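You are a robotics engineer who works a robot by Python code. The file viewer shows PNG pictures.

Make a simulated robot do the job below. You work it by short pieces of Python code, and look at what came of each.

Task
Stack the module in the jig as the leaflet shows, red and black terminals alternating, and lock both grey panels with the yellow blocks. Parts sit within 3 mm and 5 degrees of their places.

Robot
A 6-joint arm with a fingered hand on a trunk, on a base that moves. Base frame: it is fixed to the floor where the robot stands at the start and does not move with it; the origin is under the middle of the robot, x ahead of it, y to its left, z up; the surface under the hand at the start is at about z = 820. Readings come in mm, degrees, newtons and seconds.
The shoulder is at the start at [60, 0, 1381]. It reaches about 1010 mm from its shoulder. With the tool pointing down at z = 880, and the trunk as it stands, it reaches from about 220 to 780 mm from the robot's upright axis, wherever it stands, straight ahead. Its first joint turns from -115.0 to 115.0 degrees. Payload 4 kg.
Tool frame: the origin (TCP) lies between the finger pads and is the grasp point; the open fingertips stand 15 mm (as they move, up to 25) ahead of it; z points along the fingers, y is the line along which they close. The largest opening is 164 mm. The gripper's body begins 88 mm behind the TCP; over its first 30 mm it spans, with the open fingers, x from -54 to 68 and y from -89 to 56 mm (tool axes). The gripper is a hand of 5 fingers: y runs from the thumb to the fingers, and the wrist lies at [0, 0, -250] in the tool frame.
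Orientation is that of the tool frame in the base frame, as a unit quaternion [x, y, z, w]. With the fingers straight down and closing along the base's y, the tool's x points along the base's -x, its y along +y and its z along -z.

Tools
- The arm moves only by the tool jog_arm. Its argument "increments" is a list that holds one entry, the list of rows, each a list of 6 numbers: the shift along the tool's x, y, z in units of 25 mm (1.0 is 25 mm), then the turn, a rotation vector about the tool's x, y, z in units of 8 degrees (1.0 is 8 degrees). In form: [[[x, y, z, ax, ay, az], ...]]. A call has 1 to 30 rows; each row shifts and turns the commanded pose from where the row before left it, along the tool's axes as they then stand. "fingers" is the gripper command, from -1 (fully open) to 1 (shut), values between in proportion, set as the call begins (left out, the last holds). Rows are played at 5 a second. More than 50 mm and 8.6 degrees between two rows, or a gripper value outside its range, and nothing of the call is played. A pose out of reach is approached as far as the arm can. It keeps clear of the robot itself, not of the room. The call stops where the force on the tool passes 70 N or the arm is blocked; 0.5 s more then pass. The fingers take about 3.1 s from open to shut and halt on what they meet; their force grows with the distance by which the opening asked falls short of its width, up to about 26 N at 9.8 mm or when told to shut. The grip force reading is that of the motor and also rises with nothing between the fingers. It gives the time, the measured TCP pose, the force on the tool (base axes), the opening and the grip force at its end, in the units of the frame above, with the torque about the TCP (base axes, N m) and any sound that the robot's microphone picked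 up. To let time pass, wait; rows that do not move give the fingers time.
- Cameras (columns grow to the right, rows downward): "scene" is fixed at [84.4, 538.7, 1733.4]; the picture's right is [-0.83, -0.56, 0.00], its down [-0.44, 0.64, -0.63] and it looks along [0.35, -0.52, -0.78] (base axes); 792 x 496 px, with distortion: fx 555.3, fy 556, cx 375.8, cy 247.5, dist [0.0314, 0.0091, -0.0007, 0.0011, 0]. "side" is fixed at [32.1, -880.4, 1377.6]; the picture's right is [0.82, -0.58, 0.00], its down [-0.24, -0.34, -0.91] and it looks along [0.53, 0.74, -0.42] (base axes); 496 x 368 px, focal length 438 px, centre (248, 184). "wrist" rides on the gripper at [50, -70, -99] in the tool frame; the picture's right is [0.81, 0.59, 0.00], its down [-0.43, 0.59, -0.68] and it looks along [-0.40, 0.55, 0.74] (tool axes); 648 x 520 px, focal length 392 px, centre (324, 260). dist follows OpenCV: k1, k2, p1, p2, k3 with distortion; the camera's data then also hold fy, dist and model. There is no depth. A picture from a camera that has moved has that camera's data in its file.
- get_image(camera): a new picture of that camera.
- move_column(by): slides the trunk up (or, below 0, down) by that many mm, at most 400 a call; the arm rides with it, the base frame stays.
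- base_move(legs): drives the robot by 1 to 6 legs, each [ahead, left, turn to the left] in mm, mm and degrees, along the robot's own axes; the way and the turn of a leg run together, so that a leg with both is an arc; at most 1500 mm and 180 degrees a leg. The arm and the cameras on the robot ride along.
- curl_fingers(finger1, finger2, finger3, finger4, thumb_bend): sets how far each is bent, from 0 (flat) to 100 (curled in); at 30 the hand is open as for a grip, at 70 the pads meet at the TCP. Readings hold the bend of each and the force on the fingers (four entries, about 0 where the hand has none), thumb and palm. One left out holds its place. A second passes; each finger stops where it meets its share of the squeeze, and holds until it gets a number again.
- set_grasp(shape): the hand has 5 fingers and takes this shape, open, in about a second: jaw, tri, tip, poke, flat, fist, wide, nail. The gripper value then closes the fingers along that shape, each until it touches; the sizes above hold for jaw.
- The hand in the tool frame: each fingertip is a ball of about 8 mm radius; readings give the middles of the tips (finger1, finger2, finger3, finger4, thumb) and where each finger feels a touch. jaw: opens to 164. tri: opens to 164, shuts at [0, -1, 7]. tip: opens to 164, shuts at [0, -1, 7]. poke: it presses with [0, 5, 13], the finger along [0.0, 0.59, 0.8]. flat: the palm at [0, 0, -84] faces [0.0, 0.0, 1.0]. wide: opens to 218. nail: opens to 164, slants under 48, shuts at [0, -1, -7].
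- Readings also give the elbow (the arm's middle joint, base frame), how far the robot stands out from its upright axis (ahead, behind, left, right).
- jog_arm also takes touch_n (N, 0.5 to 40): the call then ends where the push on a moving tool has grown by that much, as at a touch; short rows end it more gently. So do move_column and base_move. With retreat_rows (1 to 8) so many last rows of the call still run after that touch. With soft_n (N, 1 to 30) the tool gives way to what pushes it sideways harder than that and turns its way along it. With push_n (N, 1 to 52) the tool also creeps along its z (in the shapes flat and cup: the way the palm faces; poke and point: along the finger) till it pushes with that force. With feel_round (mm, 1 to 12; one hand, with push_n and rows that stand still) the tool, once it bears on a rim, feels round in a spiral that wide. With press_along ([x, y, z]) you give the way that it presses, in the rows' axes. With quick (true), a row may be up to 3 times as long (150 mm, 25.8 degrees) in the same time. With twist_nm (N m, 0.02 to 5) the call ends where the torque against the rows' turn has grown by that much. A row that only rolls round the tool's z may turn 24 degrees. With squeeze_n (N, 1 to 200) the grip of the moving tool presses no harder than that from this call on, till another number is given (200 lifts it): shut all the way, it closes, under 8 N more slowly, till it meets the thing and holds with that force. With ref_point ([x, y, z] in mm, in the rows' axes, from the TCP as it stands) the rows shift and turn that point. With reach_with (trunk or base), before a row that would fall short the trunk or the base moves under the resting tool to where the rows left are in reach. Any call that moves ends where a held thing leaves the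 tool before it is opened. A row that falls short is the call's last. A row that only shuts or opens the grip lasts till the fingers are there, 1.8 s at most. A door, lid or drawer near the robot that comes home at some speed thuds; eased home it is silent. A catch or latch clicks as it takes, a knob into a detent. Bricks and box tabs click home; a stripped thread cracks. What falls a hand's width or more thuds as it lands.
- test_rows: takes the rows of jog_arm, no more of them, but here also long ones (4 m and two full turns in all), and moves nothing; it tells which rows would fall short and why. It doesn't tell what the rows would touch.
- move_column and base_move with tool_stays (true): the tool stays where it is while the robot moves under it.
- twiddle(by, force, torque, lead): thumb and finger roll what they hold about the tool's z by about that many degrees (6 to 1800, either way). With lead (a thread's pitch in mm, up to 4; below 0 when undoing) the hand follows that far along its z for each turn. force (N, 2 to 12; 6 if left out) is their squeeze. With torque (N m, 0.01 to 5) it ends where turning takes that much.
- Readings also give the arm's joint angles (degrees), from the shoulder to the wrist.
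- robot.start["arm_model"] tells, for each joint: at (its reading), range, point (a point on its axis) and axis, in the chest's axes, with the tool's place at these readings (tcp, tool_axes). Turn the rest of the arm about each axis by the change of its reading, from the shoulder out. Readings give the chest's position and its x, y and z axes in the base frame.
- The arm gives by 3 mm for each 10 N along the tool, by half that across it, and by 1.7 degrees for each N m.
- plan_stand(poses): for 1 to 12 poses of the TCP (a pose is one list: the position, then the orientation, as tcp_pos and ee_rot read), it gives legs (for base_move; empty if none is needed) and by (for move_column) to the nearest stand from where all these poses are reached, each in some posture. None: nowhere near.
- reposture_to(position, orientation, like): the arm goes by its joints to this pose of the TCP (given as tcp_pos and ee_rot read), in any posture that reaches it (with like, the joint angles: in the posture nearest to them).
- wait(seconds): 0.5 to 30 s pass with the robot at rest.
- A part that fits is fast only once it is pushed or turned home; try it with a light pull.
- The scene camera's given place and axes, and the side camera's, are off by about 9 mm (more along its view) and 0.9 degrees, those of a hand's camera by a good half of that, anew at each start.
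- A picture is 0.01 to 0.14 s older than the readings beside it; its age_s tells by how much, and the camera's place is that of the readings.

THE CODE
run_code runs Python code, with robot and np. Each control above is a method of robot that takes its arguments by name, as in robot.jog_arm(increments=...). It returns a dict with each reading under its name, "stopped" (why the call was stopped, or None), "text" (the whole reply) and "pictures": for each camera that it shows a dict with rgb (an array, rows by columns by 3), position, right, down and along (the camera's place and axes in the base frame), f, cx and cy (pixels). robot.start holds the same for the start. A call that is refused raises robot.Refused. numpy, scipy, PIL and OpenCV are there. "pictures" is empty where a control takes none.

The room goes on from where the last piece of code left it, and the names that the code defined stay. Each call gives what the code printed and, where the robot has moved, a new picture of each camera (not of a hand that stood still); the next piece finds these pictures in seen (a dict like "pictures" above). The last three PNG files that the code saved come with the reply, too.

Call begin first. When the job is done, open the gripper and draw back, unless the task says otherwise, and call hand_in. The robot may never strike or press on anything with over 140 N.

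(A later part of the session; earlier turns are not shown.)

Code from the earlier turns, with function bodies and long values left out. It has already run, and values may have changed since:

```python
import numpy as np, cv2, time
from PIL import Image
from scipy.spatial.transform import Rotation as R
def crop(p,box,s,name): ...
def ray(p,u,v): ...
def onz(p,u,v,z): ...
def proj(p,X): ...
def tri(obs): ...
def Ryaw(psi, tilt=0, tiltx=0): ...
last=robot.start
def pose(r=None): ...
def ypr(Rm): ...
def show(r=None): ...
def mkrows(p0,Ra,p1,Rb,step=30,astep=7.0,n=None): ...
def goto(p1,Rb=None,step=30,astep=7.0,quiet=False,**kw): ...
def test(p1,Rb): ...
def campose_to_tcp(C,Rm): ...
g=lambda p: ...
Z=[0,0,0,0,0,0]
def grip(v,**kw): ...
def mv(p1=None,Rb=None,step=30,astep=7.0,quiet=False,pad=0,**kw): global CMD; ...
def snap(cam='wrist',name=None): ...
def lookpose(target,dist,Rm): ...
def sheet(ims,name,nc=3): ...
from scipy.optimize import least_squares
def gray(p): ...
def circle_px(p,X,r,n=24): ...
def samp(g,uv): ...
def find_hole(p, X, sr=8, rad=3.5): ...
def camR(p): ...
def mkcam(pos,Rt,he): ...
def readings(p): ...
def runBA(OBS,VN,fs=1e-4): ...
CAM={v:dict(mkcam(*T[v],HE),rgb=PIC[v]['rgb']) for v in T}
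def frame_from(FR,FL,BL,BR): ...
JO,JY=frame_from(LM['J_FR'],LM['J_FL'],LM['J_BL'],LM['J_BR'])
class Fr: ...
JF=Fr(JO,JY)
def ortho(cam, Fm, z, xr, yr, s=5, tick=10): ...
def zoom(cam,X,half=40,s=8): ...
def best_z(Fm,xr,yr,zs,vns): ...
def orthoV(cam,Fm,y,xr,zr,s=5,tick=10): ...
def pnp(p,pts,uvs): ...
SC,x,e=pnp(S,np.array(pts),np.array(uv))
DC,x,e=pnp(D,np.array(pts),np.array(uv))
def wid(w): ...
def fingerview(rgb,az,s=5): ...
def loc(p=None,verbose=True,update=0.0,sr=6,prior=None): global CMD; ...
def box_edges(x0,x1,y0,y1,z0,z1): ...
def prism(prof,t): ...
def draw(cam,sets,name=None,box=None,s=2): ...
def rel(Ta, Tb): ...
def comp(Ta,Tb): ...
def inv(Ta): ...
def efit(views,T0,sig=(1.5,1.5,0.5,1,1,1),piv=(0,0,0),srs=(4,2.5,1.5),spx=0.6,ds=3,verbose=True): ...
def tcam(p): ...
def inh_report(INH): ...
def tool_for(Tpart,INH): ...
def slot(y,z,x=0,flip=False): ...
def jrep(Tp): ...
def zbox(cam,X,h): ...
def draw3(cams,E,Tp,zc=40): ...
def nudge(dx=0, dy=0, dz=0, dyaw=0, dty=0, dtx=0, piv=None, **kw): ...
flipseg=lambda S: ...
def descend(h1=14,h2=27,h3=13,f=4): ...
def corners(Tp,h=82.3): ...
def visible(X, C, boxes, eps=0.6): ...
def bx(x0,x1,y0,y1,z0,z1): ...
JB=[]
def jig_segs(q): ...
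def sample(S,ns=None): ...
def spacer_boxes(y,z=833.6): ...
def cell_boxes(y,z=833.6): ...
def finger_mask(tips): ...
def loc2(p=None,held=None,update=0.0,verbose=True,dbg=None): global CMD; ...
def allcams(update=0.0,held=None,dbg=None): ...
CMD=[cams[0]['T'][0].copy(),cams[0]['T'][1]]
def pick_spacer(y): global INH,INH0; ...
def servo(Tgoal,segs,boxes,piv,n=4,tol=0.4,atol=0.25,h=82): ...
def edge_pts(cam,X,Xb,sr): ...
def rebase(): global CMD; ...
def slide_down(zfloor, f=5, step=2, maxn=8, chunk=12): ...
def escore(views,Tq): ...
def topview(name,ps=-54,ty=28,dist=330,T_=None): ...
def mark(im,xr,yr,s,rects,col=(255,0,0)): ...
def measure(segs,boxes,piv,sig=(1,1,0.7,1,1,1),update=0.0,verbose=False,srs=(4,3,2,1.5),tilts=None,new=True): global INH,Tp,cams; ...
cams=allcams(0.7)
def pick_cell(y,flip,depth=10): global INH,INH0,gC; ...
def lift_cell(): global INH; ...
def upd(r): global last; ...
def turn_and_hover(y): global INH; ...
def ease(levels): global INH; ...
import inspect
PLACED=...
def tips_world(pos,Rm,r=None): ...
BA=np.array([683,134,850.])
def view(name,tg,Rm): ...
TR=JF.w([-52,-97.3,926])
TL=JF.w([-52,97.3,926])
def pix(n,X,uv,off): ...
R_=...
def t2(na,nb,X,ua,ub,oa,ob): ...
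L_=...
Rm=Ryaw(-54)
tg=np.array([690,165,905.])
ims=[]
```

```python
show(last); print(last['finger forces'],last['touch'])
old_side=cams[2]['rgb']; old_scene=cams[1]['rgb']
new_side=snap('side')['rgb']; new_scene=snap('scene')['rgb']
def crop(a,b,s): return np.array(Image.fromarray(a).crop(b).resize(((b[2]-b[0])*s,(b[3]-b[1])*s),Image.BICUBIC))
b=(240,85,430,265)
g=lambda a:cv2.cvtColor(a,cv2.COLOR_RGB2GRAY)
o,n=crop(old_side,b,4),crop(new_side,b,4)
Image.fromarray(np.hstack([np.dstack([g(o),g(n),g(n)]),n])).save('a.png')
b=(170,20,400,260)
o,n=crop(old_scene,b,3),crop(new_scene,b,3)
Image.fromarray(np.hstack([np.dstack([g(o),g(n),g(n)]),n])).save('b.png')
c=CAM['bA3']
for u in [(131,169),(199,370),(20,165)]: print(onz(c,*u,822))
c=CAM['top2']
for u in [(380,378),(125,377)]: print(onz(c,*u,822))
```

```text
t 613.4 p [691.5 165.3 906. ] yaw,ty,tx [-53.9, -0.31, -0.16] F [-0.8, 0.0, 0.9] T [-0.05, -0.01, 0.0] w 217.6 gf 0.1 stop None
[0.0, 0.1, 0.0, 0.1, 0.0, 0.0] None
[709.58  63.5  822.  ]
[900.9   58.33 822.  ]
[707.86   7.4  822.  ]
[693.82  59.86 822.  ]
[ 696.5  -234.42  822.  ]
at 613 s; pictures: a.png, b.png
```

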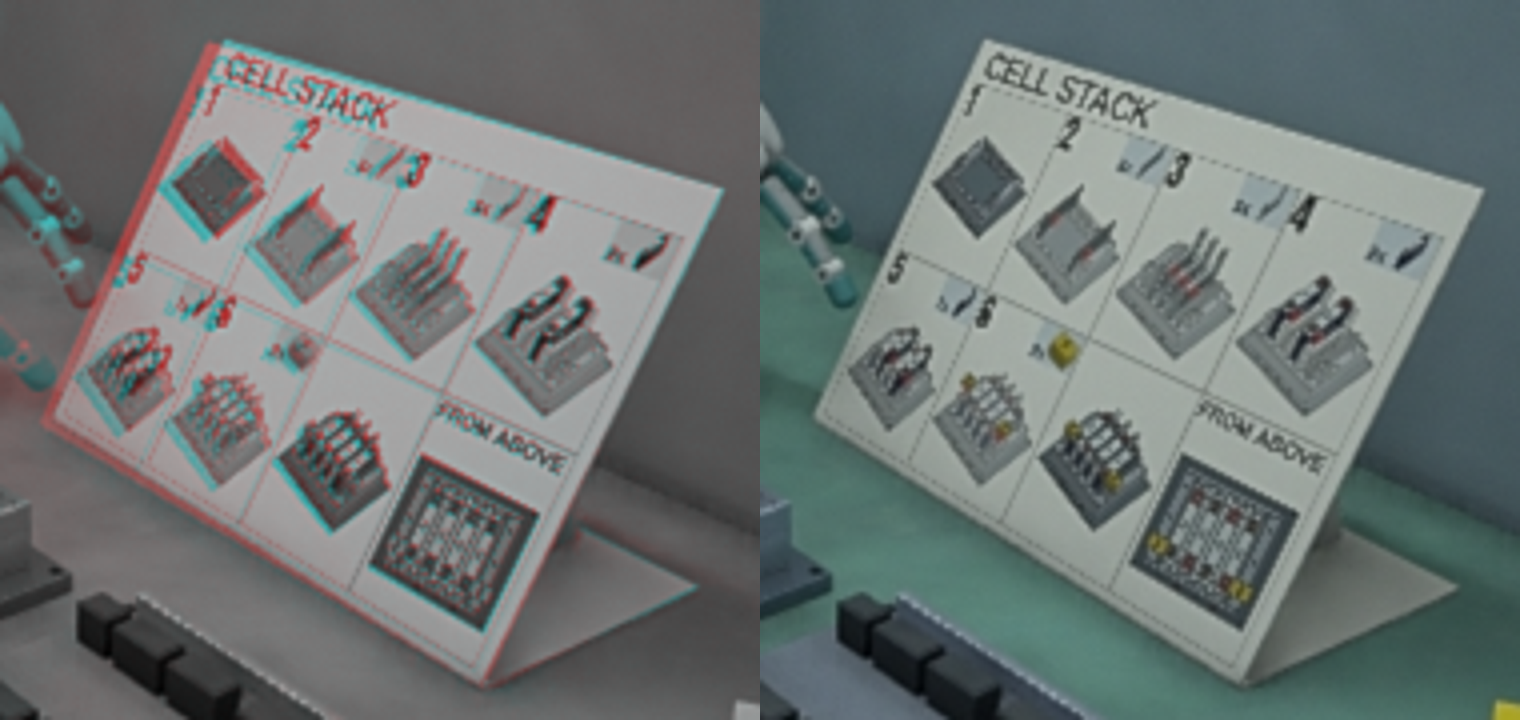

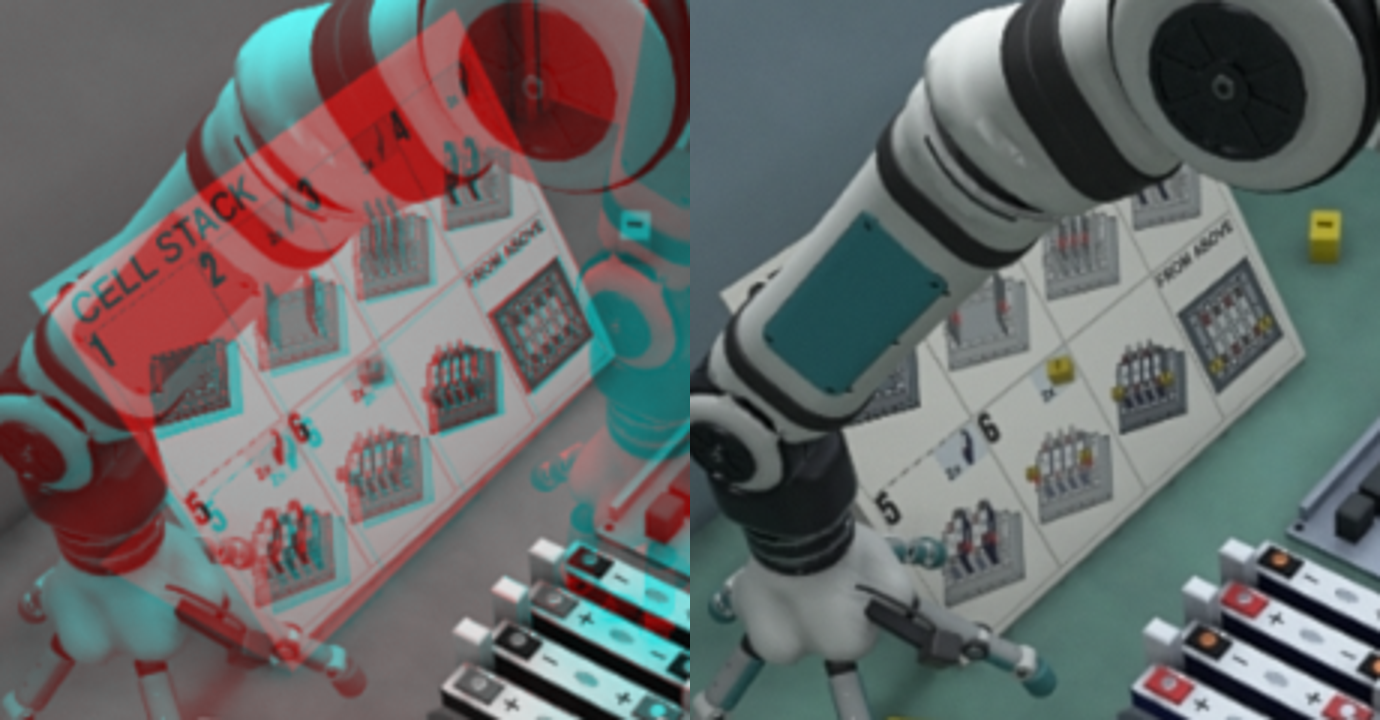

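```python
def px5(n,uv,off):
    q=proj(CAM[n],BA[None]-[0,0,12])[0].astype(int); return (np.array(uv,float)-off)/5+q-66
S={'bA1':((0,0),[(280,360),(350,328),(405,448),(336,480)]),'bA2':((660,0),[(920,407),(1014,367),(1082,512),(994,549)]),'bA3':((0,660),[(360,1108),(311,1026),(460,957),(505,1043)])}
P=[]
for k in range(4):
    X,e=tri([(CAM[n],*px5(n,S[n][1][k],S[n][0])) for n in S]); P.append(X); print(X,np.round(e,2))
P=np.array(P); cA=P.mean(0); print('centre',cA)
print('sides',[round(np.linalg.norm(P[i]-P[(i+1)%4]),2) for i in range(4)])
d=(P[0]-P[1])+(P[3]-P[2]); d2=(P[2]-P[1])+(P[3]-P[0]); print('long axis yaw',np.degrees(np.arctan2(d[1],d[0])),np.degrees(np.arctan2(d2[1],d2[0]))-90)
O=np.array([onz(CAM['bA1'],*px5('bA1',u,(0,0)),cA[2]-1) for u in [(128,378),(458,211),(555,427),(232,588)]])
print(O.mean(0),[round(np.linalg.norm(O[i]-O[(i+1)%4]),2) for i in range(4)])
d=(O[0]-O[1])+(O[3]-O[2]); print(np.degrees(np.arctan2(d[1],d[0])))
print(np.array([onz(CAM['bA1'],*px5('bA1',u,(0,0)),cA[2]) for u in S['bA1'][1]]).mean(0))
# leaflet corners from side + scene
sc=dict(SC,rgb=new_scene); dc=dict(DC,rgb=new_side)
print('TL',tri([(sc,170+(721-690)/3,20+295/3),(dc,240+(985-760)/4,85+40/4)]))
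print('BR',tri([(sc,170+(1305-690)/3,20+355/3),(dc,240+(1245-760)/4,85+684/4)]))
print('foot R',onz(dc,240+(1458-760)/4,85+588/4,822))
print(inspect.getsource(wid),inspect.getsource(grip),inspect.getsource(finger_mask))
```

```text
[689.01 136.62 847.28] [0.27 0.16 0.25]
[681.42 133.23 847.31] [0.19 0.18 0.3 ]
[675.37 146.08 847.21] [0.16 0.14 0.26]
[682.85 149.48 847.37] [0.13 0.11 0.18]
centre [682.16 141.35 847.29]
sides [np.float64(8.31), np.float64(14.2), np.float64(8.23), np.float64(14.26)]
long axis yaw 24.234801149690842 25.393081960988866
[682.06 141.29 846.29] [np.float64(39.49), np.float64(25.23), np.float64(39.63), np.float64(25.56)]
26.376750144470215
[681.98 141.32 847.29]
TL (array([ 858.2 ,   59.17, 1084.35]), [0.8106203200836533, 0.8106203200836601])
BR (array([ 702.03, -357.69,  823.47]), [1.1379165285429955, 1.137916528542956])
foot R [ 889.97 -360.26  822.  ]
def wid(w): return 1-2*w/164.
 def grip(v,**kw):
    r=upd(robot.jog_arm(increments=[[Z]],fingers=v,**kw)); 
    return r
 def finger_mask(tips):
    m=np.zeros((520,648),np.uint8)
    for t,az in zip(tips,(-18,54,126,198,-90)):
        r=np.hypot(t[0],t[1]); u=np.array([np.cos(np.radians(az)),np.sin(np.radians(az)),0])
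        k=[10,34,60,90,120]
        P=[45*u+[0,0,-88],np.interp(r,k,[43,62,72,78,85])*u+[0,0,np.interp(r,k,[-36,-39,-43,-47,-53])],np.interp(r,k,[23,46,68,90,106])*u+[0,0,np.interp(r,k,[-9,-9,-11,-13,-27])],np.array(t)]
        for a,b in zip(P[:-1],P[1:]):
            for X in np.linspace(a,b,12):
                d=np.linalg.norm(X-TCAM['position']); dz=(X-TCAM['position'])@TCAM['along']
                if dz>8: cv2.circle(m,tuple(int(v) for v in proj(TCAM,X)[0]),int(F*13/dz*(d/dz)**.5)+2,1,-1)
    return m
at 613 s; pictures: none, as the robot has not moved
```

```python
print(PLACED[:2], len(PLACED), JB[:3])
def hand_spheres(tips):
    Sx=[]
    for t,az in zip(tips,(-18,54,126,198,-90)):
        r=np.hypot(t[0],t[1]); u=np.array([np.cos(np.radians(az)),np.sin(np.radians(az)),0]); k=[10,34,60,90,120]
        P=[45*u+[0,0,-88],np.interp(r,k,[43,62,72,78,85])*u+[0,0,np.interp(r,k,[-36,-39,-43,-47,-53])],np.interp(r,k,[23,46,68,90,106])*u+[0,0,np.interp(r,k,[-9,-9,-11,-13,-27])],np.array(t,float)]
        for (a,b),rad in zip(zip(P[:-1],P[1:]),(12,11,9.5)):
            for X in np.linspace(a,b,7): Sx.append([*X,rad])
    for z in(-110,-135): Sx.append([0,0,z,58])
    for z in(-180,-220,-260): Sx.append([0,0,z,55])
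    Sx.append([52,-73,-112,28])
    return np.array(Sx)
def dbox(P,lo,hi):
    d=np.maximum(np.maximum(lo-P,P-hi),0); return np.linalg.norm(d,axis=1)
LO=np.array([702,-358,821.]); ey=np.array([709.6-702,63.5+358,0]); LW=np.linalg.norm(ey); ey/=LW
ez=np.array([858.2,59.2,1084.4])-np.array([709.6,63.5,821]); ez-=ey*(ez@ey); LH=np.linalg.norm(ez); ez/=LH; ex=np.cross(ey,ez)
def clear(pos,Rm,tips=None):
    Sx=hand_spheres(tips if tips is not None else last['fingertips']); W=np.array(pos)+Rm.apply(Sx[:,:3]); rad=Sx[:,3]; out={}
    L=(W-LO)@np.array([ex,ey,ez]).T
    out['leaflet']=(dbox(L,np.array([-1,0,0]),np.array([5,LW,LH]))-rad).min()
    out['foot']=(dbox(W,np.array([705,-362,815]),np.array([902,65,826]))-rad).min()
    out['table']=(W[:,2]-821-rad).min()
    J=np.array([JF.l(w) for w in W])
    out['cells']=(dbox(J,np.array([-74,-76,830]),np.array([74,76,928.6]))-rad).min()
    out['terms']=min((dbox(J,np.array([x-14,y-9,900]),np.array([x+14,y+9,933.5]))-rad).min() for x in(-53,53) for y in(62.7,20.9,-20.9,-62.7))
    out['spacers']=min((dbox(J,np.array([x-10,y-7.5,830]),np.array([x+10,y+7.5,951.7]))-rad).min() for x in(-72.4,72.4) for y in(41.86,0,-41.86))
    out['jig']=min((dbox(J,np.array([-110,-135,815]),np.array([105,135,832]))-rad).min(),(dbox(J,np.array([-92,-112,815]),np.array([92,112,878]))-rad).min(),(dbox(J,np.array([-82,-83,815]),np.array([82,83,912]))-rad).min())
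    return {k:round(float(v),1) for k,v in out.items()}
def pathclear(p1,Rb,tips=None,n=14):
    p0,Ra=CMD; rv=(Rb*Ra.inv()).as_rotvec()
    cs=[clear(p0+(np.array(p1)-p0)*t,R.from_rotvec(rv*t)*Ra,tips) for t in np.linspace(0,1,n)]
    return {k:min(c[k] for c in cs) for k in cs[0]}
def smv(p1,Rb=None,lim=12,**kw):
    Rb=CMD[1] if Rb is None else Rb
    c=pathclear(p1,Rb)
    assert min(c.values())>lim,('too close',c)
    r=mv(p1,Rb,**kw); assert not r['stopped'],r['stopped']
    return r
print('now',clear(*CMD))
print('bA2 pose',clear([683,150,905],Ryaw(35.5)))
def Rtilt(ps,t): return Ryaw(ps)*R.from_euler('y',t,degrees=True)
G=[[113,-37,-11],[11,17,6.5],[-11,17,6.5],[-113,-37,-11],[0,-20.5,6.5]]
G2=[[95,-31,3],[11,17,6.5],[-11,17,6.5],[-95,-31,3],[0,-20.5,6.5]]
for t in(-6,0,6):
    print(t,'pick',clear([682,141,846],Rtilt(25.6,t),G2))
    print(t,'place L',clear(JF.w([-50,97.3,938]),Rtilt(JY-90,t),G))
    print(t,'place R',clear(JF.w([-50,-97.3,938]),Rtilt(JY-90,t),G))
print(last['stands out'],last['trunk travel left (down, up)'],last['robot x, y, heading'])
r=smv([660,210,960],Ryaw(-54))
```

```text
[([-82, 76.6, 833], [82, 82.6, 911.6]), ([-82, -82.6, 833], [82, -76.6, 911.6])] 15 [([-85, -76.1, 830], [-74.7, -49.599999999999994, 877.5]), ([-85, -34.2, 830], [-74.7, -7.699999999999999, 877.5]), ([-85, 7.699999999999999, 830], [-74.7, 34.2, 877.5])]
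now {'leaflet': 20.4, 'foot': 81.1, 'table': 84.4, 'cells': 51.7, 'terms': 59.9, 'spacers': 60.1, 'jig': 42.1}
bA2 pose {'leaflet': 1.1, 'foot': 82.4, 'table': 84.4, 'cells': 63.0, 'terms': 70.0, 'spacers': 55.3, 'jig': 55.2}
-6 pick {'leaflet': 35.9, 'foot': 44.0, 'table': 2.6, 'cells': 61.5, 'terms': 77.7, 'spacers': 58.4, 'jig': 30.6}
-6 place L {'leaflet': 284.4, 'foot': 279.1, 'table': 99.9, 'cells': 1.0, 'terms': 5.6, 'spacers': 2.5, 'jig': 11.4}
-6 place R {'leaflet': 276.4, 'foot': 273.1, 'table': 99.9, 'cells': 0.7, 'terms': 5.8, 'spacers': -8.8, 'jig': 9.3}
0 pick {'leaflet': 34.7, 'foot': 44.2, 'table': 9.0, 'cells': 60.9, 'terms': 77.6, 'spacers': 57.6, 'jig': 31.4}
0 place L {'leaflet': 282.8, 'foot': 277.5, 'table': 101.0, 'cells': 1.0, 'terms': 5.8, 'spacers': -3.9, 'jig': 10.3}
0 place R {'leaflet': 275.7, 'foot': 273.6, 'table': 101.0, 'cells': 1.0, 'terms': 5.8, 'spacers': -3.9, 'jig': 10.3}
6 pick {'leaflet': 33.7, 'foot': 44.4, 'table': 2.6, 'cells': 61.1, 'terms': 76.5, 'spacers': 57.8, 'jig': 35.3}
6 place L {'leaflet': 281.0, 'foot': 275.7, 'table': 99.9, 'cells': 0.7, 'terms': 5.8, 'spacers': -8.8, 'jig': 9.3}
6 place R {'leaflet': 273.9, 'foot': 271.8, 'table': 99.9, 'cells': 1.0, 'terms': 5.6, 'spacers': 2.5, 'jig': 11.4}
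[818.0, 308.0, 308.0, 308.0] [-909.0, 81.0] [2.5, -1.0, 0.0]
t 614.5 p [659.1 208.5 960.1] yaw,ty,tx [-53.9, -0.41, -0.21] F [0.3, 0.4, 0.0] T [0.02, -0.01, 0.02] w 217.6 gf 0.1 stop None
at 614 s; pictures: scene, wrist, side
```

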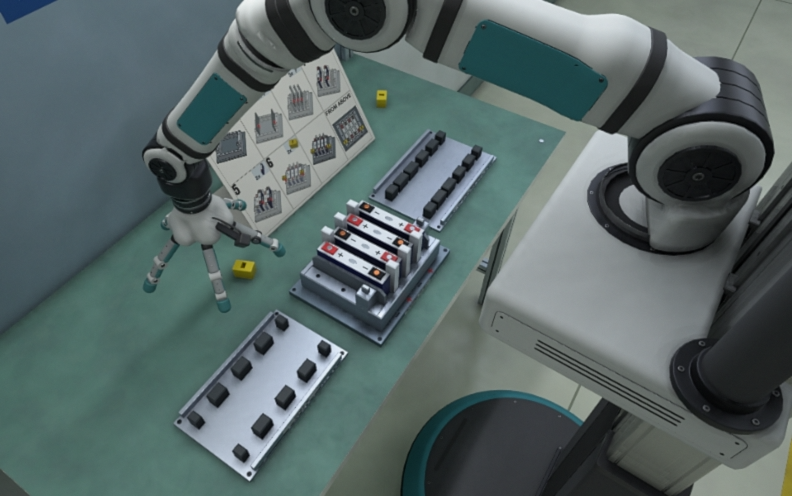

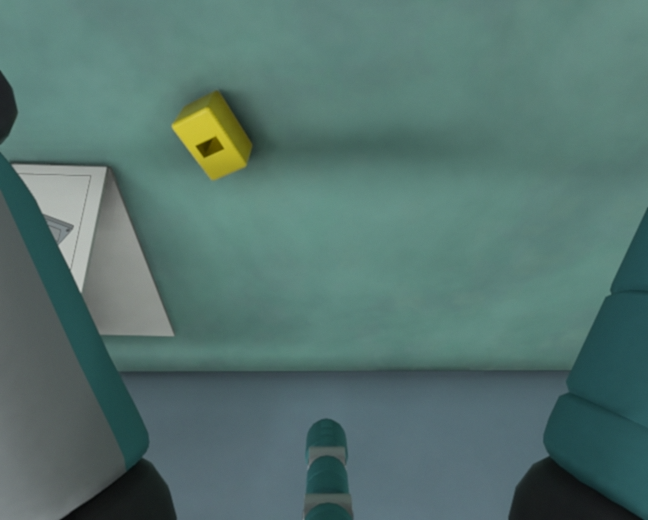

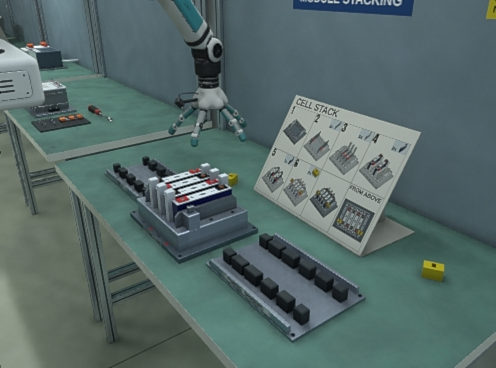

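```python
r=upd(robot.set_grasp(shape='tri'))
r=grip(wid(46),squeeze_n=15); r=upd(robot.jog_arm(increments=[[Z]*4]))
print(r['width'],r['bend'],r['fingertips'])
r=upd(robot.curl_fingers(finger1=0,finger4=0)); print(r['width'],r['bend'],r['fingertips'])
b0=r['bend']
for b in (58,62):
    r=upd(robot.curl_fingers(finger2=b,finger3=b,thumb_bend=b)); print(b,r['width'],r['bend'],r['fingertips'])
for t,sh in((-10,2.5),(-12,2.5)):
    print(t,'pick',clear([682,141,846],Rtilt(25.6,t),G))
    print(t,'place L',clear(JF.w([-50,97.3+sh,938]),Rtilt(JY-90,t),G))
```

```text
46.9 [0.0, 59.0, 59.0, 0.0, 58.0] [[111.1, -35.9, -8.7], [18.1, 25.7, 6.6], [-18.2, 24.6, 6.9], [-111.3, -35.9, -9.2], [0.1, -30.1, 6.8]]
104.2 [0.0, 59.0, 59.0, 0.0, 58.0] [[116.3, -37.2, -15.4], [18.1, 25.7, 6.6], [-18.2, 24.6, 6.9], [-117.3, -38.5, -15.6], [0.1, -30.1, 6.8]]
58 100.7 [0.0, 57.0, 57.0, 0.0, 57.0] [[114.4, -36.9, -12.3], [19.9, 28.3, 6.2], [-20.8, 27.9, 7.1], [-118.3, -39.3, -18.6], [0.6, -35.0, 5.9]]
62 98.1 [1.0, 62.0, 62.0, 0.0, 62.0] [[110.8, -37.1, -10.6], [14.8, 19.5, 7.3], [-15.3, 19.0, 6.3], [-118.3, -39.3, -18.6], [-0.5, -24.9, 5.3]]
-10 pick {'leaflet': 36.6, 'foot': 43.8, 'table': 6.7, 'cells': 46.7, 'terms': 70.9, 'spacers': 40.0, 'jig': 16.3}
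-10 place L {'leaflet': 285.4, 'foot': 280.1, 'table': 98.7, 'cells': 3.3, 'terms': 7.7, 'spacers': 8.0, 'jig': 12.5}
-12 pick {'leaflet': 37.0, 'foot': 43.7, 'table': 2.8, 'cells': 47.1, 'terms': 71.0, 'spacers': 40.4, 'jig': 16.1}
-12 place L {'leaflet': 285.9, 'foot': 280.4, 'table': 94.8, 'cells': 3.3, 'terms': 7.6, 'spacers': 11.6, 'jig': 12.9}
at 623 s; pictures: scene, wrist, side
```

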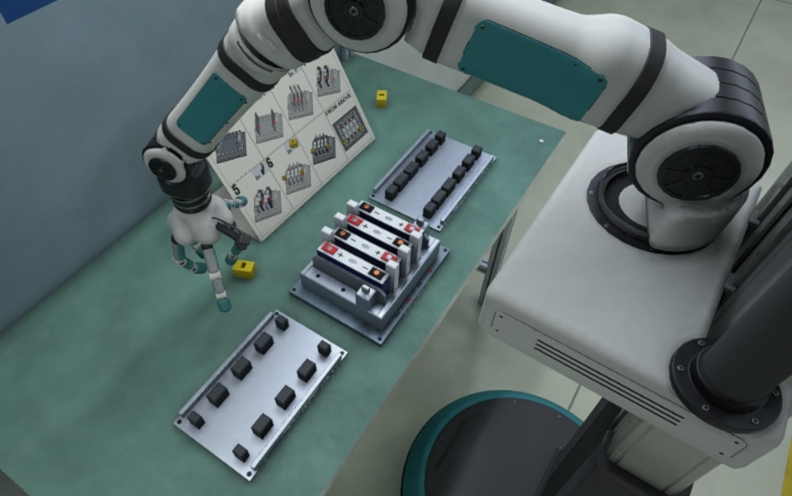

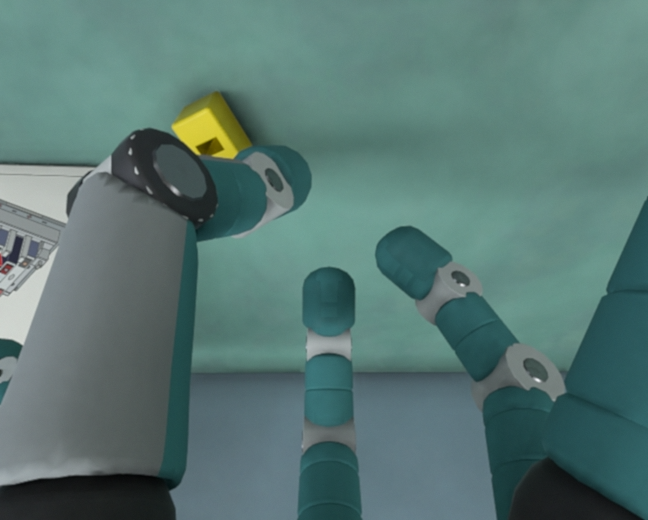

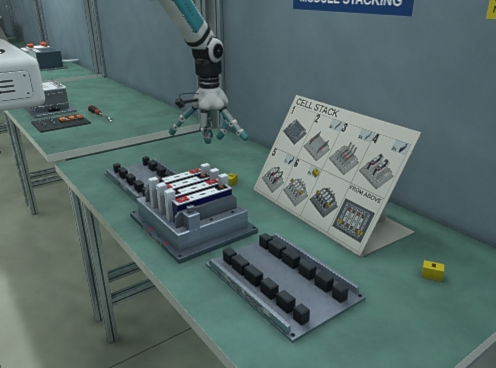

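```python
r=upd(robot.jog_arm(increments=[[Z]*8],fingers=wid(16),squeeze_n=15))
print(r['width'],r['bend'],r['fingertips'])
r=upd(robot.jog_arm(increments=[[Z]*8],fingers=wid(44),squeeze_n=15))
print(r['width'],r['bend'],r['fingertips'])
# block model (origin at bottom centre, x = long side)
BLK=box_edges(-20,20,-13,13,0,26)+[(a,b) for a,b in box_edges(-4.2,4.2,-7.2,7.2,0,26) if a[2]==26 and b[2]==26]
TA=(np.array([682.1,141.3,821.3]),R.from_euler('z',25.6,degrees=True))
Rg=Rtilt(25.6,-9)
def grasp_pos(Tb,Rg,shift,depth=7.5):
    # ball-centre plane point (tool (0,-2,6.5)) sits at the block point (shift along tool x, top-depth)
    ax=Rg.apply([1,0,0]); ax[2]=0; ax/=np.linalg.norm(ax)
    X=Tb[0]+[0,0,26-depth]+shift*ax
    return X-Rg.apply([0,-2,6.5])
gA=grasp_pos(TA,Rg,2.0); print(gA,clear(gA,Rg))
r=smv([660,200,960],Rg)
r=smv(gA+[0,0,45],Rg,pad=2)
cam=loc2()
draw(cam,[(BLK,TA,(255,0,0))],'a.png');
```

```text
16.0 [0.0, 66.0, 67.0, 0.0, 66.0] [[112.4, -37.0, -11.3], [9.7, 12.4, 7.0], [-8.3, 12.3, 6.4], [-112.2, -36.1, -10.1], [0.6, -16.1, 6.1]]
43.5 [0.0, 59.0, 59.0, 0.0, 60.0] [[112.4, -37.0, -11.3], [17.9, 24.0, 6.2], [-16.9, 23.5, 6.2], [-112.2, -36.1, -10.1], [-0.7, -29.9, 7.2]]
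[678.52 141.8  846.22] {'leaflet': 34.0, 'foot': 38.0, 'table': 6.8, 'cells': 43.7, 'terms': 67.7, 'spacers': 37.3, 'jig': 14.0}
t 630.4 p [660.4 198.8 961.2] yaw,ty,tx [25.89, -8.31, 3.8] F [0.9, 0.2, -0.2] T [0.0, -0.02, -0.01] w 43.5 gf 0.1 stop None
t 631.9 p [678.4 142.2 891.4] yaw,ty,tx [25.78, -8.32, 3.79] F [0.0, -0.8, -0.5] T [0.01, -0.02, 0.03] w 43.5 gf 0.0 stop None
loc2 [] edges 0 inl 0 sd [0.58 0.58 0.58]
  tool [678.62 141.97 891.33] [25.83 -8.21  3.8 ] vs cmd [ 0.1   0.17  0.11 -0.11 -0.09 -0.05]
at 632 s; pictures: scene, wrist, side, a.png
```

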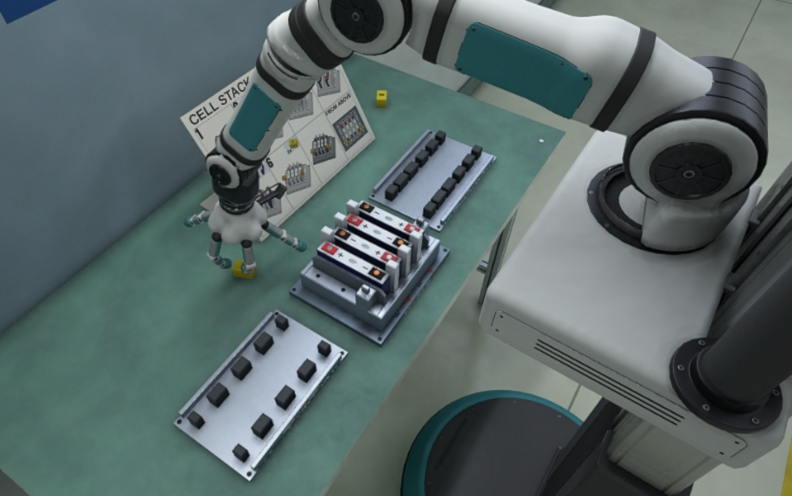

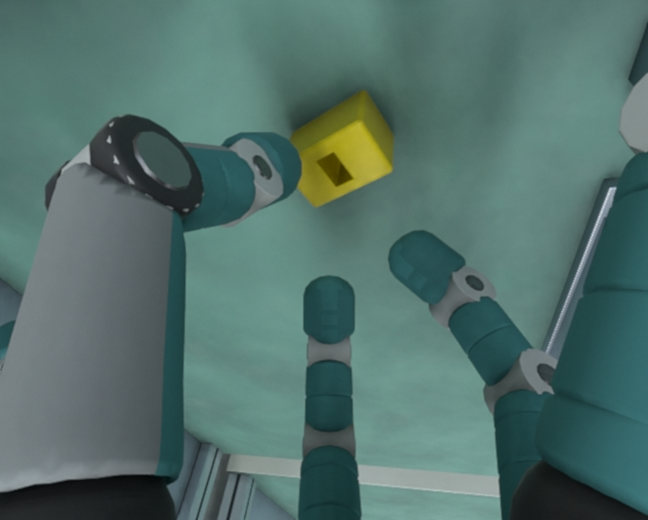

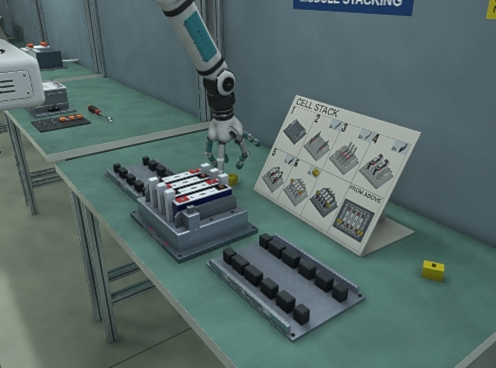

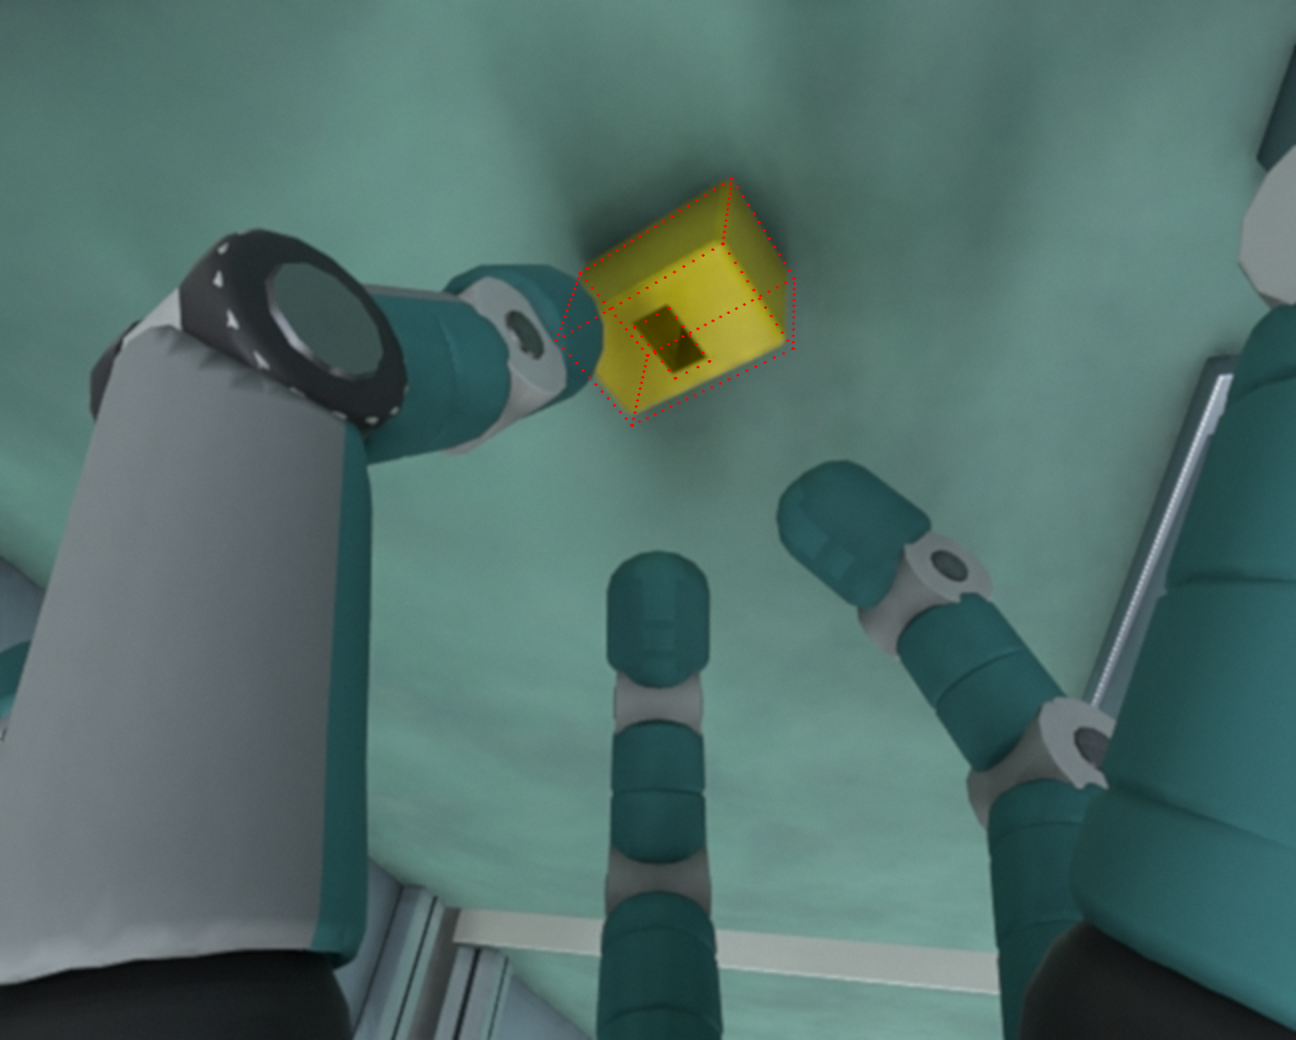

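```python
SLOTSEG=[((-4.2,-6.5,26),(-4.2,6.5,26)),((4.2,-6.5,26),(4.2,6.5,26)),((-3.6,-7.2,26),(3.6,-7.2,26)),((-3.6,7.2,26),(3.6,7.2,26))]
TA2=efit([(cam,SLOTSEG)],TA,sig=(2,2,0.05,0.05,0.05,1.0),piv=(0,0,26),srs=(5,3,1.5),ds=1)
print(TA2[0],TA2[1].as_euler('zyx',degrees=True))
gA=grasp_pos(TA2,Rg,2.0)
r=mv(gA+[0,0,20],Rg,step=8,touch_n=4,quiet=True)
if not r['stopped']: r=mv(gA+[0,0,0.5],Rg,step=4,touch_n=4,pad=2)
print(r['stopped'],r['finger forces'])
cam=loc2()
draw(cam,[(BLK,TA2,(255,0,0))],'a.png');
```

```text
fit [-0.12 -1.03 -0.   -0.    0.   -0.43] sd [0.06 0.09 0.05 0.05 0.05 0.58]
    13/13:-0.08 13/13:0.04 7/7:0.14 7/7:-0.22
[682.44 140.32 821.3 ] [25.17  0.   -0.  ]
t 634.9 p [679.6 141.4 846.8] yaw,ty,tx [25.89, -8.2, 3.77] F [-0.3, 0.1, 0.1] T [0.01, -0.01, 0.0] w 43.5 gf 0.0 stop None
None [0.0, 0.1, 0.1, 0.0, 0.0, 0.0]
loc2 [] edges 0 inl 0 sd [0.58 0.58 0.58]
  tool [679.85 141.05 846.95] [25.86 -8.18  3.78] vs cmd [ 1.    0.24  0.23 -0.13 -0.06 -0.02]
at 635 s; pictures: scene, wrist, side, a.png
```

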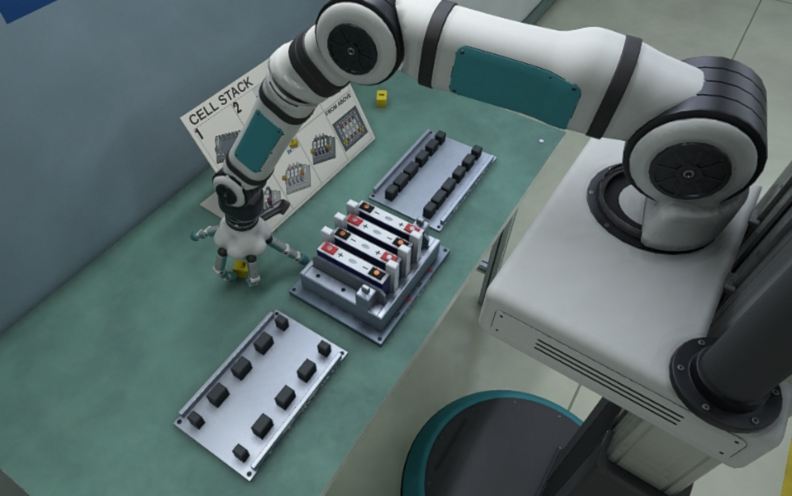

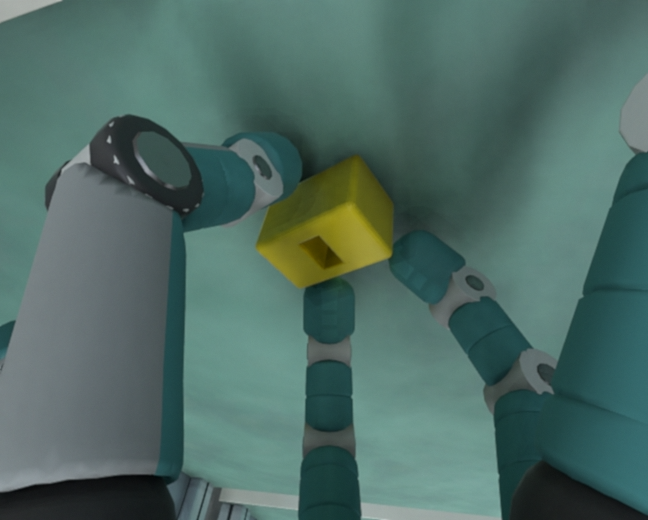

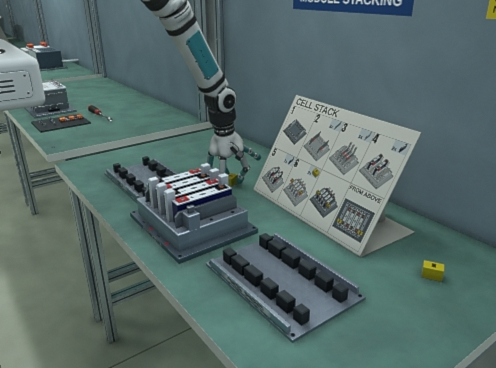

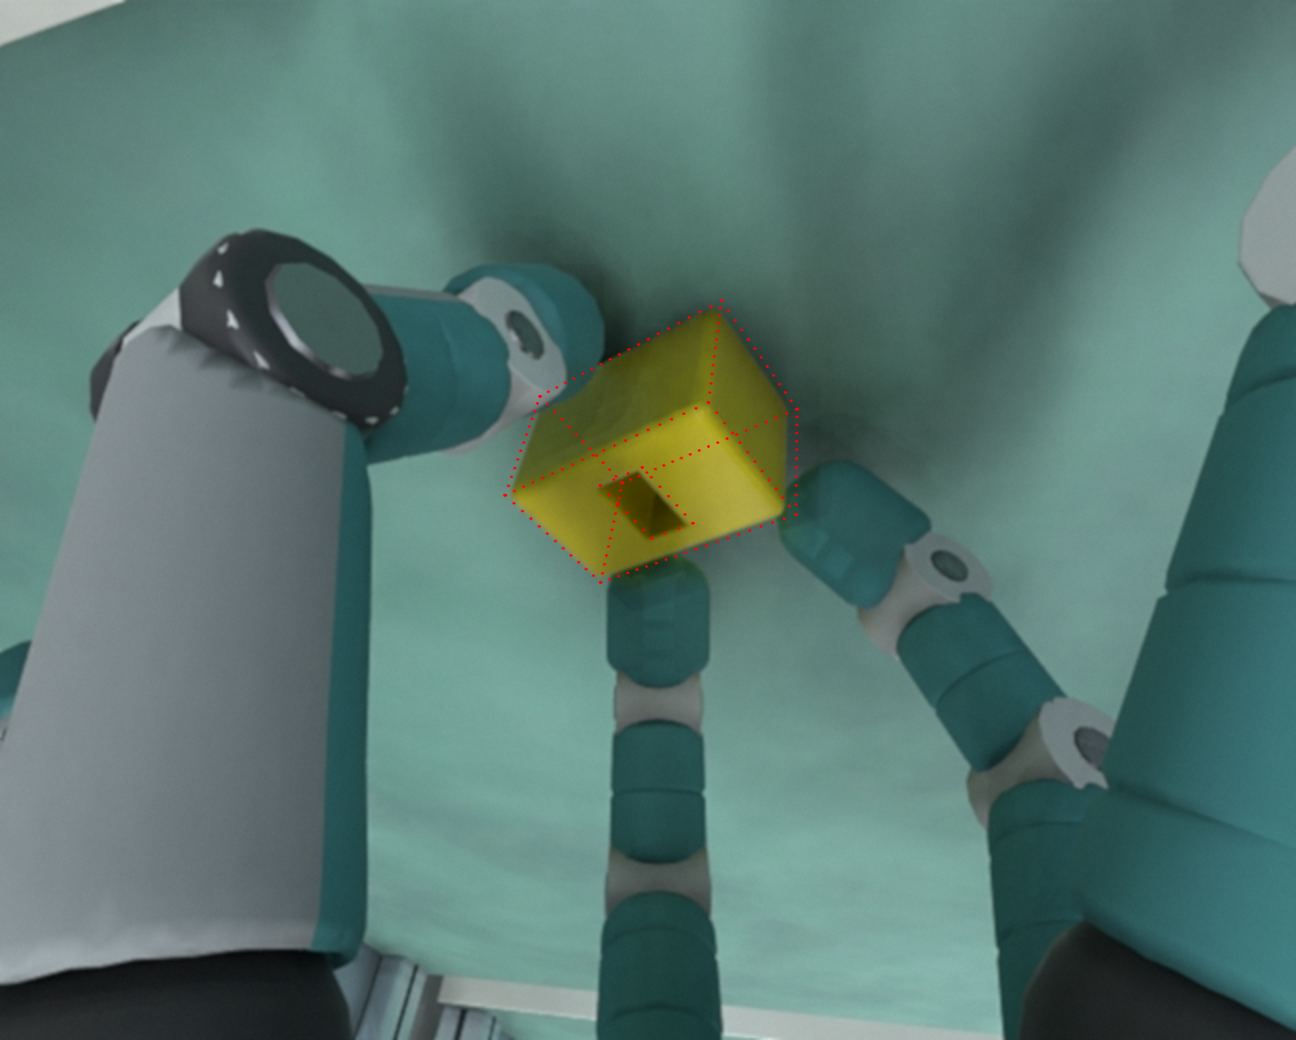

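```python
REF=cam; REFT=TA2
r=upd(robot.jog_arm(increments=[[Z]*4],fingers=wid(32),squeeze_n=6))
r=upd(robot.jog_arm(increments=[[Z]*6],fingers=wid(15),squeeze_n=6))
r=upd(robot.jog_arm(increments=[[Z]*4],squeeze_n=12))
print(r['width'],r['gripper_force'],r['finger forces'],r['fingertips'],r['touch'],r['mean force'])
G1=loc2()
r=mv(CMD[0]+[0,0,25],step=5,pad=3)
print(r['width'],r['gripper_force'],r['finger forces'],r['mean force'])
G2c=loc2()
box=(230,130,430,310)
Image.fromarray(np.hstack([draw(c,[],box=box,s=3.2) for c in (G1,G2c)])).save('a.png')
```

```text
26.5 11.5 [0.0, 6.1, 5.0, 0.1, 11.2, 0.0] [[100.1, -33.4, 0.2], [11.1, 17.1, 7.7], [-12.7, 17.6, 5.8], [-100.1, -34.1, 0.5], [0.0, -19.7, 6.8]] [None, [12.1, 10.9, 7.2], [-12.3, 10.8, 6.5], None, [0.1, -14.3, 5.6]] [0.21, -0.1, -0.2]
loc2 [] edges 0 inl 0 sd [0.58 0.58 0.58]
  tool [679.89 141.02 846.98] [25.83 -8.22  3.78] vs cmd [ 1.04  0.2   0.26 -0.12 -0.11 -0.06]
t 640.9 p [679.5 141.1 870.7] yaw,ty,tx [25.78, -8.32, 3.79] F [0.3, 0.4, -1.4] T [-0.04, 0.03, 0.0] w 25.9 gf 12.3 stop None
25.9 12.3 [0.0, 6.7, 5.4, 0.1, 12.3, 0.1] [-0.15, 0.33, -0.05]
loc2 [] edges 0 inl 0 sd [0.58 0.58 0.58]
  tool [679.71 141.53 871.54] [25.82 -8.24  3.81] vs cmd [ 0.85  0.71 -0.18 -0.09 -0.13 -0.07]
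at 641 s; pictures: scene, wrist, side, a.png
```

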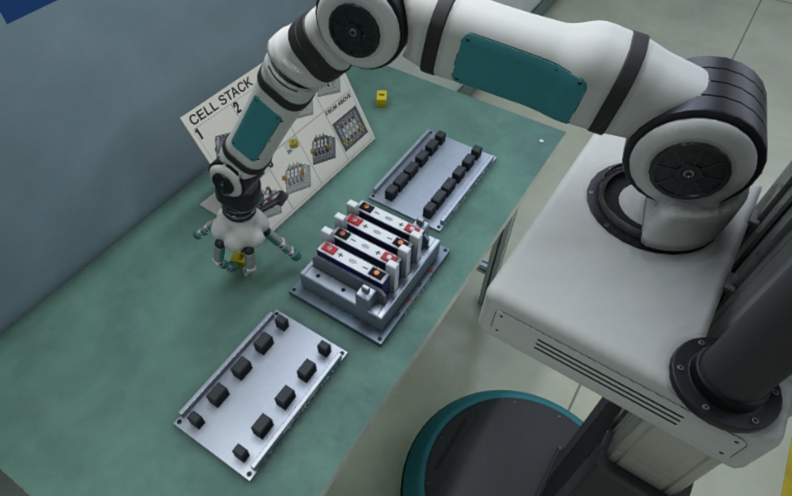

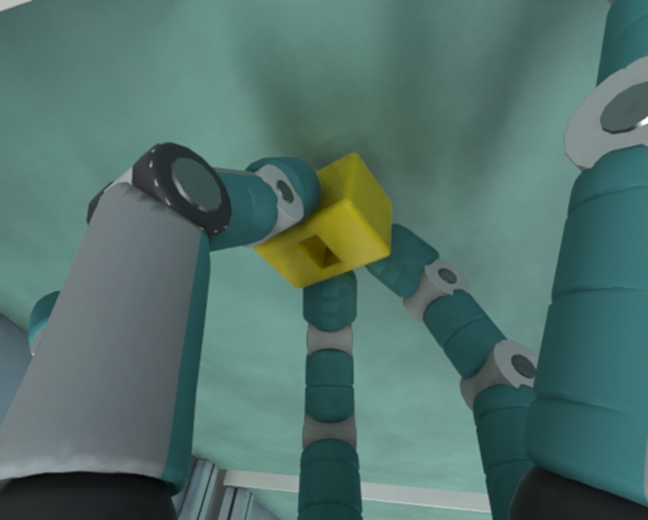

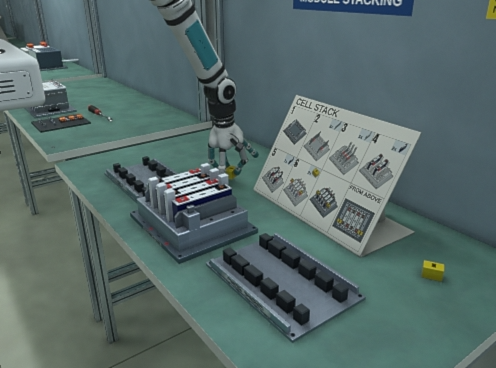

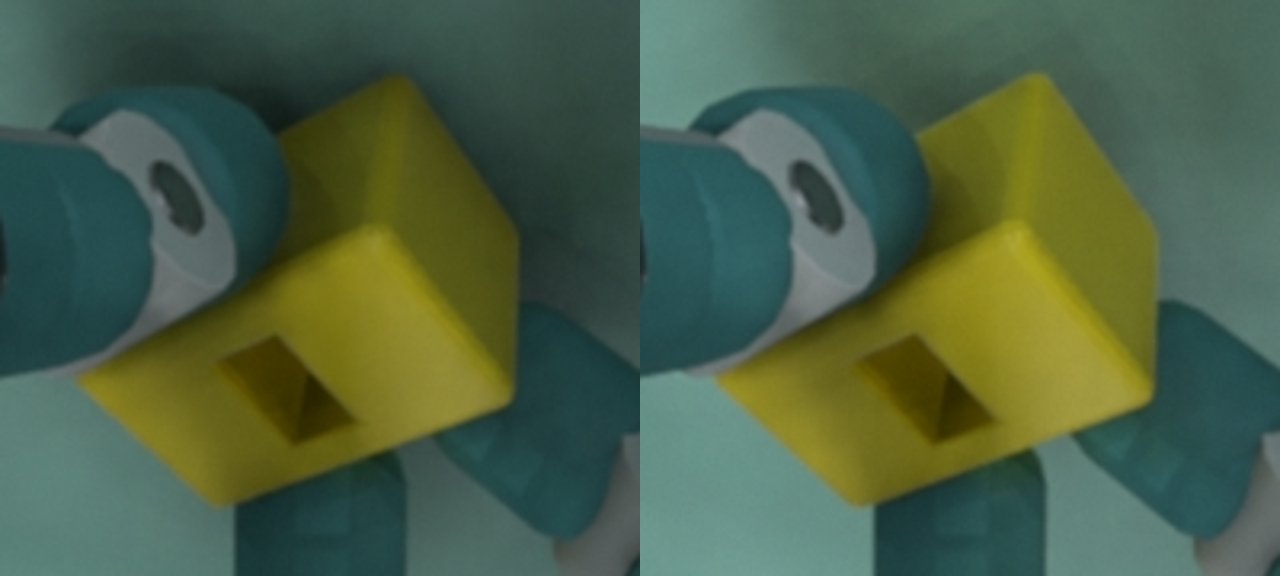

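```python
r=upd(robot.curl_fingers(finger1=0,finger4=0)); print(r['finger forces'],r['fingertips'])
from scipy.ndimage import map_coordinates
def yel(cam):
    a=cam['rgb'].astype(float); return a[...,0]-a[...,2]
def sil_pts(cam,Tb,dims,ds=1.5):
    L,W,H,rr=dims; h=np.array([L/2-rr,W/2-rr,H/2-rr]); c=Tb[1].inv().apply(cam['position']-Tb[0])-[0,0,H/2]
    A=[];D=[];I=[];j=0
    for ax in range(3):
        o=[k for k in range(3) if k!=ax]
        for s1 in(-1,1):
            for s2 in(-1,1):
                j+=1
                e=np.zeros(3); e[o[0]]=s1*h[o[0]]; e[o[1]]=s2*h[o[1]]
                f1=s1*(c[o[0]]-e[o[0]])>0; f2=s2*(c[o[1]]-e[o[1]])>0
                if f1==f2: continue
                d=np.eye(3)[ax]; n=np.cross(d,c-e); n/=np.linalg.norm(n); n*=np.sign(n@(e))
                for t in np.linspace(-1,1,{0:22,1:14,2:14}[ax]):
                    A.append(e+d*t*(h[ax]-1)+n*rr+[0,0,H/2]); D.append(d); I.append(j)
    return np.array(A),np.array(D),np.array(I)
def slot_pts(sl,H):
    a,b=sl[0]/2,sl[1]/2; A=[];D=[];N=[]
    for s in(-1,1):
        for t in np.linspace(-1,1,10): A.append([s*a,t*(b-1.2),H]); D.append([0,1,0])
        for t in np.linspace(-1,1,6): A.append([t*(a-1.2),s*b,H]); D.append([1,0,0])
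    return np.array(A,float),np.array(D,float)
def meas_edges(cam,img,Aw,Dw,cen,sr,sign,minc):
    u=proj(cam,Aw); t=proj(cam,Aw+Dw)-u; t/=np.linalg.norm(t,axis=1,keepdims=True); n=np.c_[t[:,1],-t[:,0]]
    n*=np.sign(((u-proj(cam,cen[None]))*n).sum(1))[:,None]
    s=np.arange(-sr-2,sr+2.01,0.25); out=np.zeros_like(u); ok=np.zeros(len(u),bool)
    for i in range(len(u)):
        pr=np.mean([map_coordinates(img,[(u[i,1]+s*n[i,1]+k*t[i,1])-0.5,(u[i,0]+s*n[i,0]+k*t[i,0])-0.5],order=1,mode='nearest') for k in(-1,0,1)],0)
        g=sign*(pr[8:]-pr[:-8]); k=g.argmax()
        if 0<k<len(g)-1 and g[k]>minc:
            w=np.maximum(g-0.6*g[k],0); w[abs(np.arange(len(g))-k)>6]=0; out[i]=u[i]+n[i]*(w@s[4:-4])/w.sum(); ok[i]=True
    return out,n,ok
def blk_obs(cam,Tb,dims,sl,sr,mask=None):
    A,D,I=sil_pts(cam,Tb,dims); W=lambda X:Tb[0]+Tb[1].apply(X)
    m1=list(meas_edges(cam,yel(cam),W(A),Tb[1].apply(D),W(np.array([0,0,dims[2]/2])),sr,-1,22))
    if mask is not None:
        u=proj(cam,W(A)).astype(int); m1[2]=m1[2]&(mask[u[:,1],u[:,0]]==0)
    A2,D2=slot_pts(sl,dims[2]); m2=meas_edges(cam,cam['rgb'].astype(float)[...,:2].mean(2),W(A2),Tb[1].apply(D2),W(np.array([0,0,dims[2]])),sr,1,7)
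    return m1,m2
def blk_res(cam,Tb,dims,sl,ob):
    A,D,I=sil_pts(cam,Tb,dims); A2,_=slot_pts(sl,dims[2]); W=lambda X:Tb[0]+Tb[1].apply(X)
    return np.concatenate([((proj(cam,W(X))-m[0])*m[1]).sum(1)*m[2] for X,m in zip((A,A2),ob)])
rob=lambda e,c:np.sign(e)*np.sqrt(np.log1p((e/c)**2))*c
thumb=np.zeros((520,648),np.uint8); cv2.circle(thumb,(262,168),47,1,-1); cv2.circle(thumb,(235,190),45,1,-1)
VS=[(CAM['bA1'],None),(CAM['bA2'],None),(CAM['bA3'],None),(REF,thumb)]
x=np.array([40,26,26,2,8.4,14.4]+[0,0,0,0]*4,float)
def Tv(x,i): q=x[6+4*i:10+4*i]; return TA[0]+q[:3],R.from_euler('z',q[3],degrees=True)*TA[1]
for sr in(5,3,2):
    OB=[blk_obs(c,Tv(x,i),x[:4],x[4:6],sr,m) for i,(c,m) in enumerate(VS)]
    def res(x): return np.concatenate([rob(blk_res(c,Tv(x,i),x[:4],x[4:6],OB[i]),sr/4)/0.3 for i,(c,m) in enumerate(VS)]+[x[6:]/0.7])
    s=least_squares(res,x); x=s.x
print(x[:6]); print(x[6:].reshape(4,4))
for i,(c,m) in enumerate(VS):
    e=blk_res(c,Tv(x,i),x[:4],x[4:6],OB[i]); print((e!=0).sum(),len(e),np.std(e[e!=0]))
BD,BS=x[:4].copy(),x[4:6].copy(); TREF=Tv(x,3)
```

```text
[0.0, 6.5, 5.4, 0.1, 12.0, 0.1] [[104.9, -34.1, -3.3], [12.8, 15.6, 6.6], [-12.7, 17.6, 5.8], [-104.8, -33.8, -3.4], [0.0, -19.7, 6.8]]
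[38.94 25.21 27.54  1.46  8.2  14.12]
[[-0.1   0.02  0.81 -0.43]
 [ 0.14 -0.6  -0.43 -0.72]
 [-0.4   0.38 -0.2  -0.54]
 [ 1.09 -0.44 -1.5  -0.59]]
132 132 0.16870845604944545
122 132 0.40792072047076894
132 132 0.1395569375366438
113 132 0.21588463201863858
at 642 s; pictures: scene, wrist, side
```

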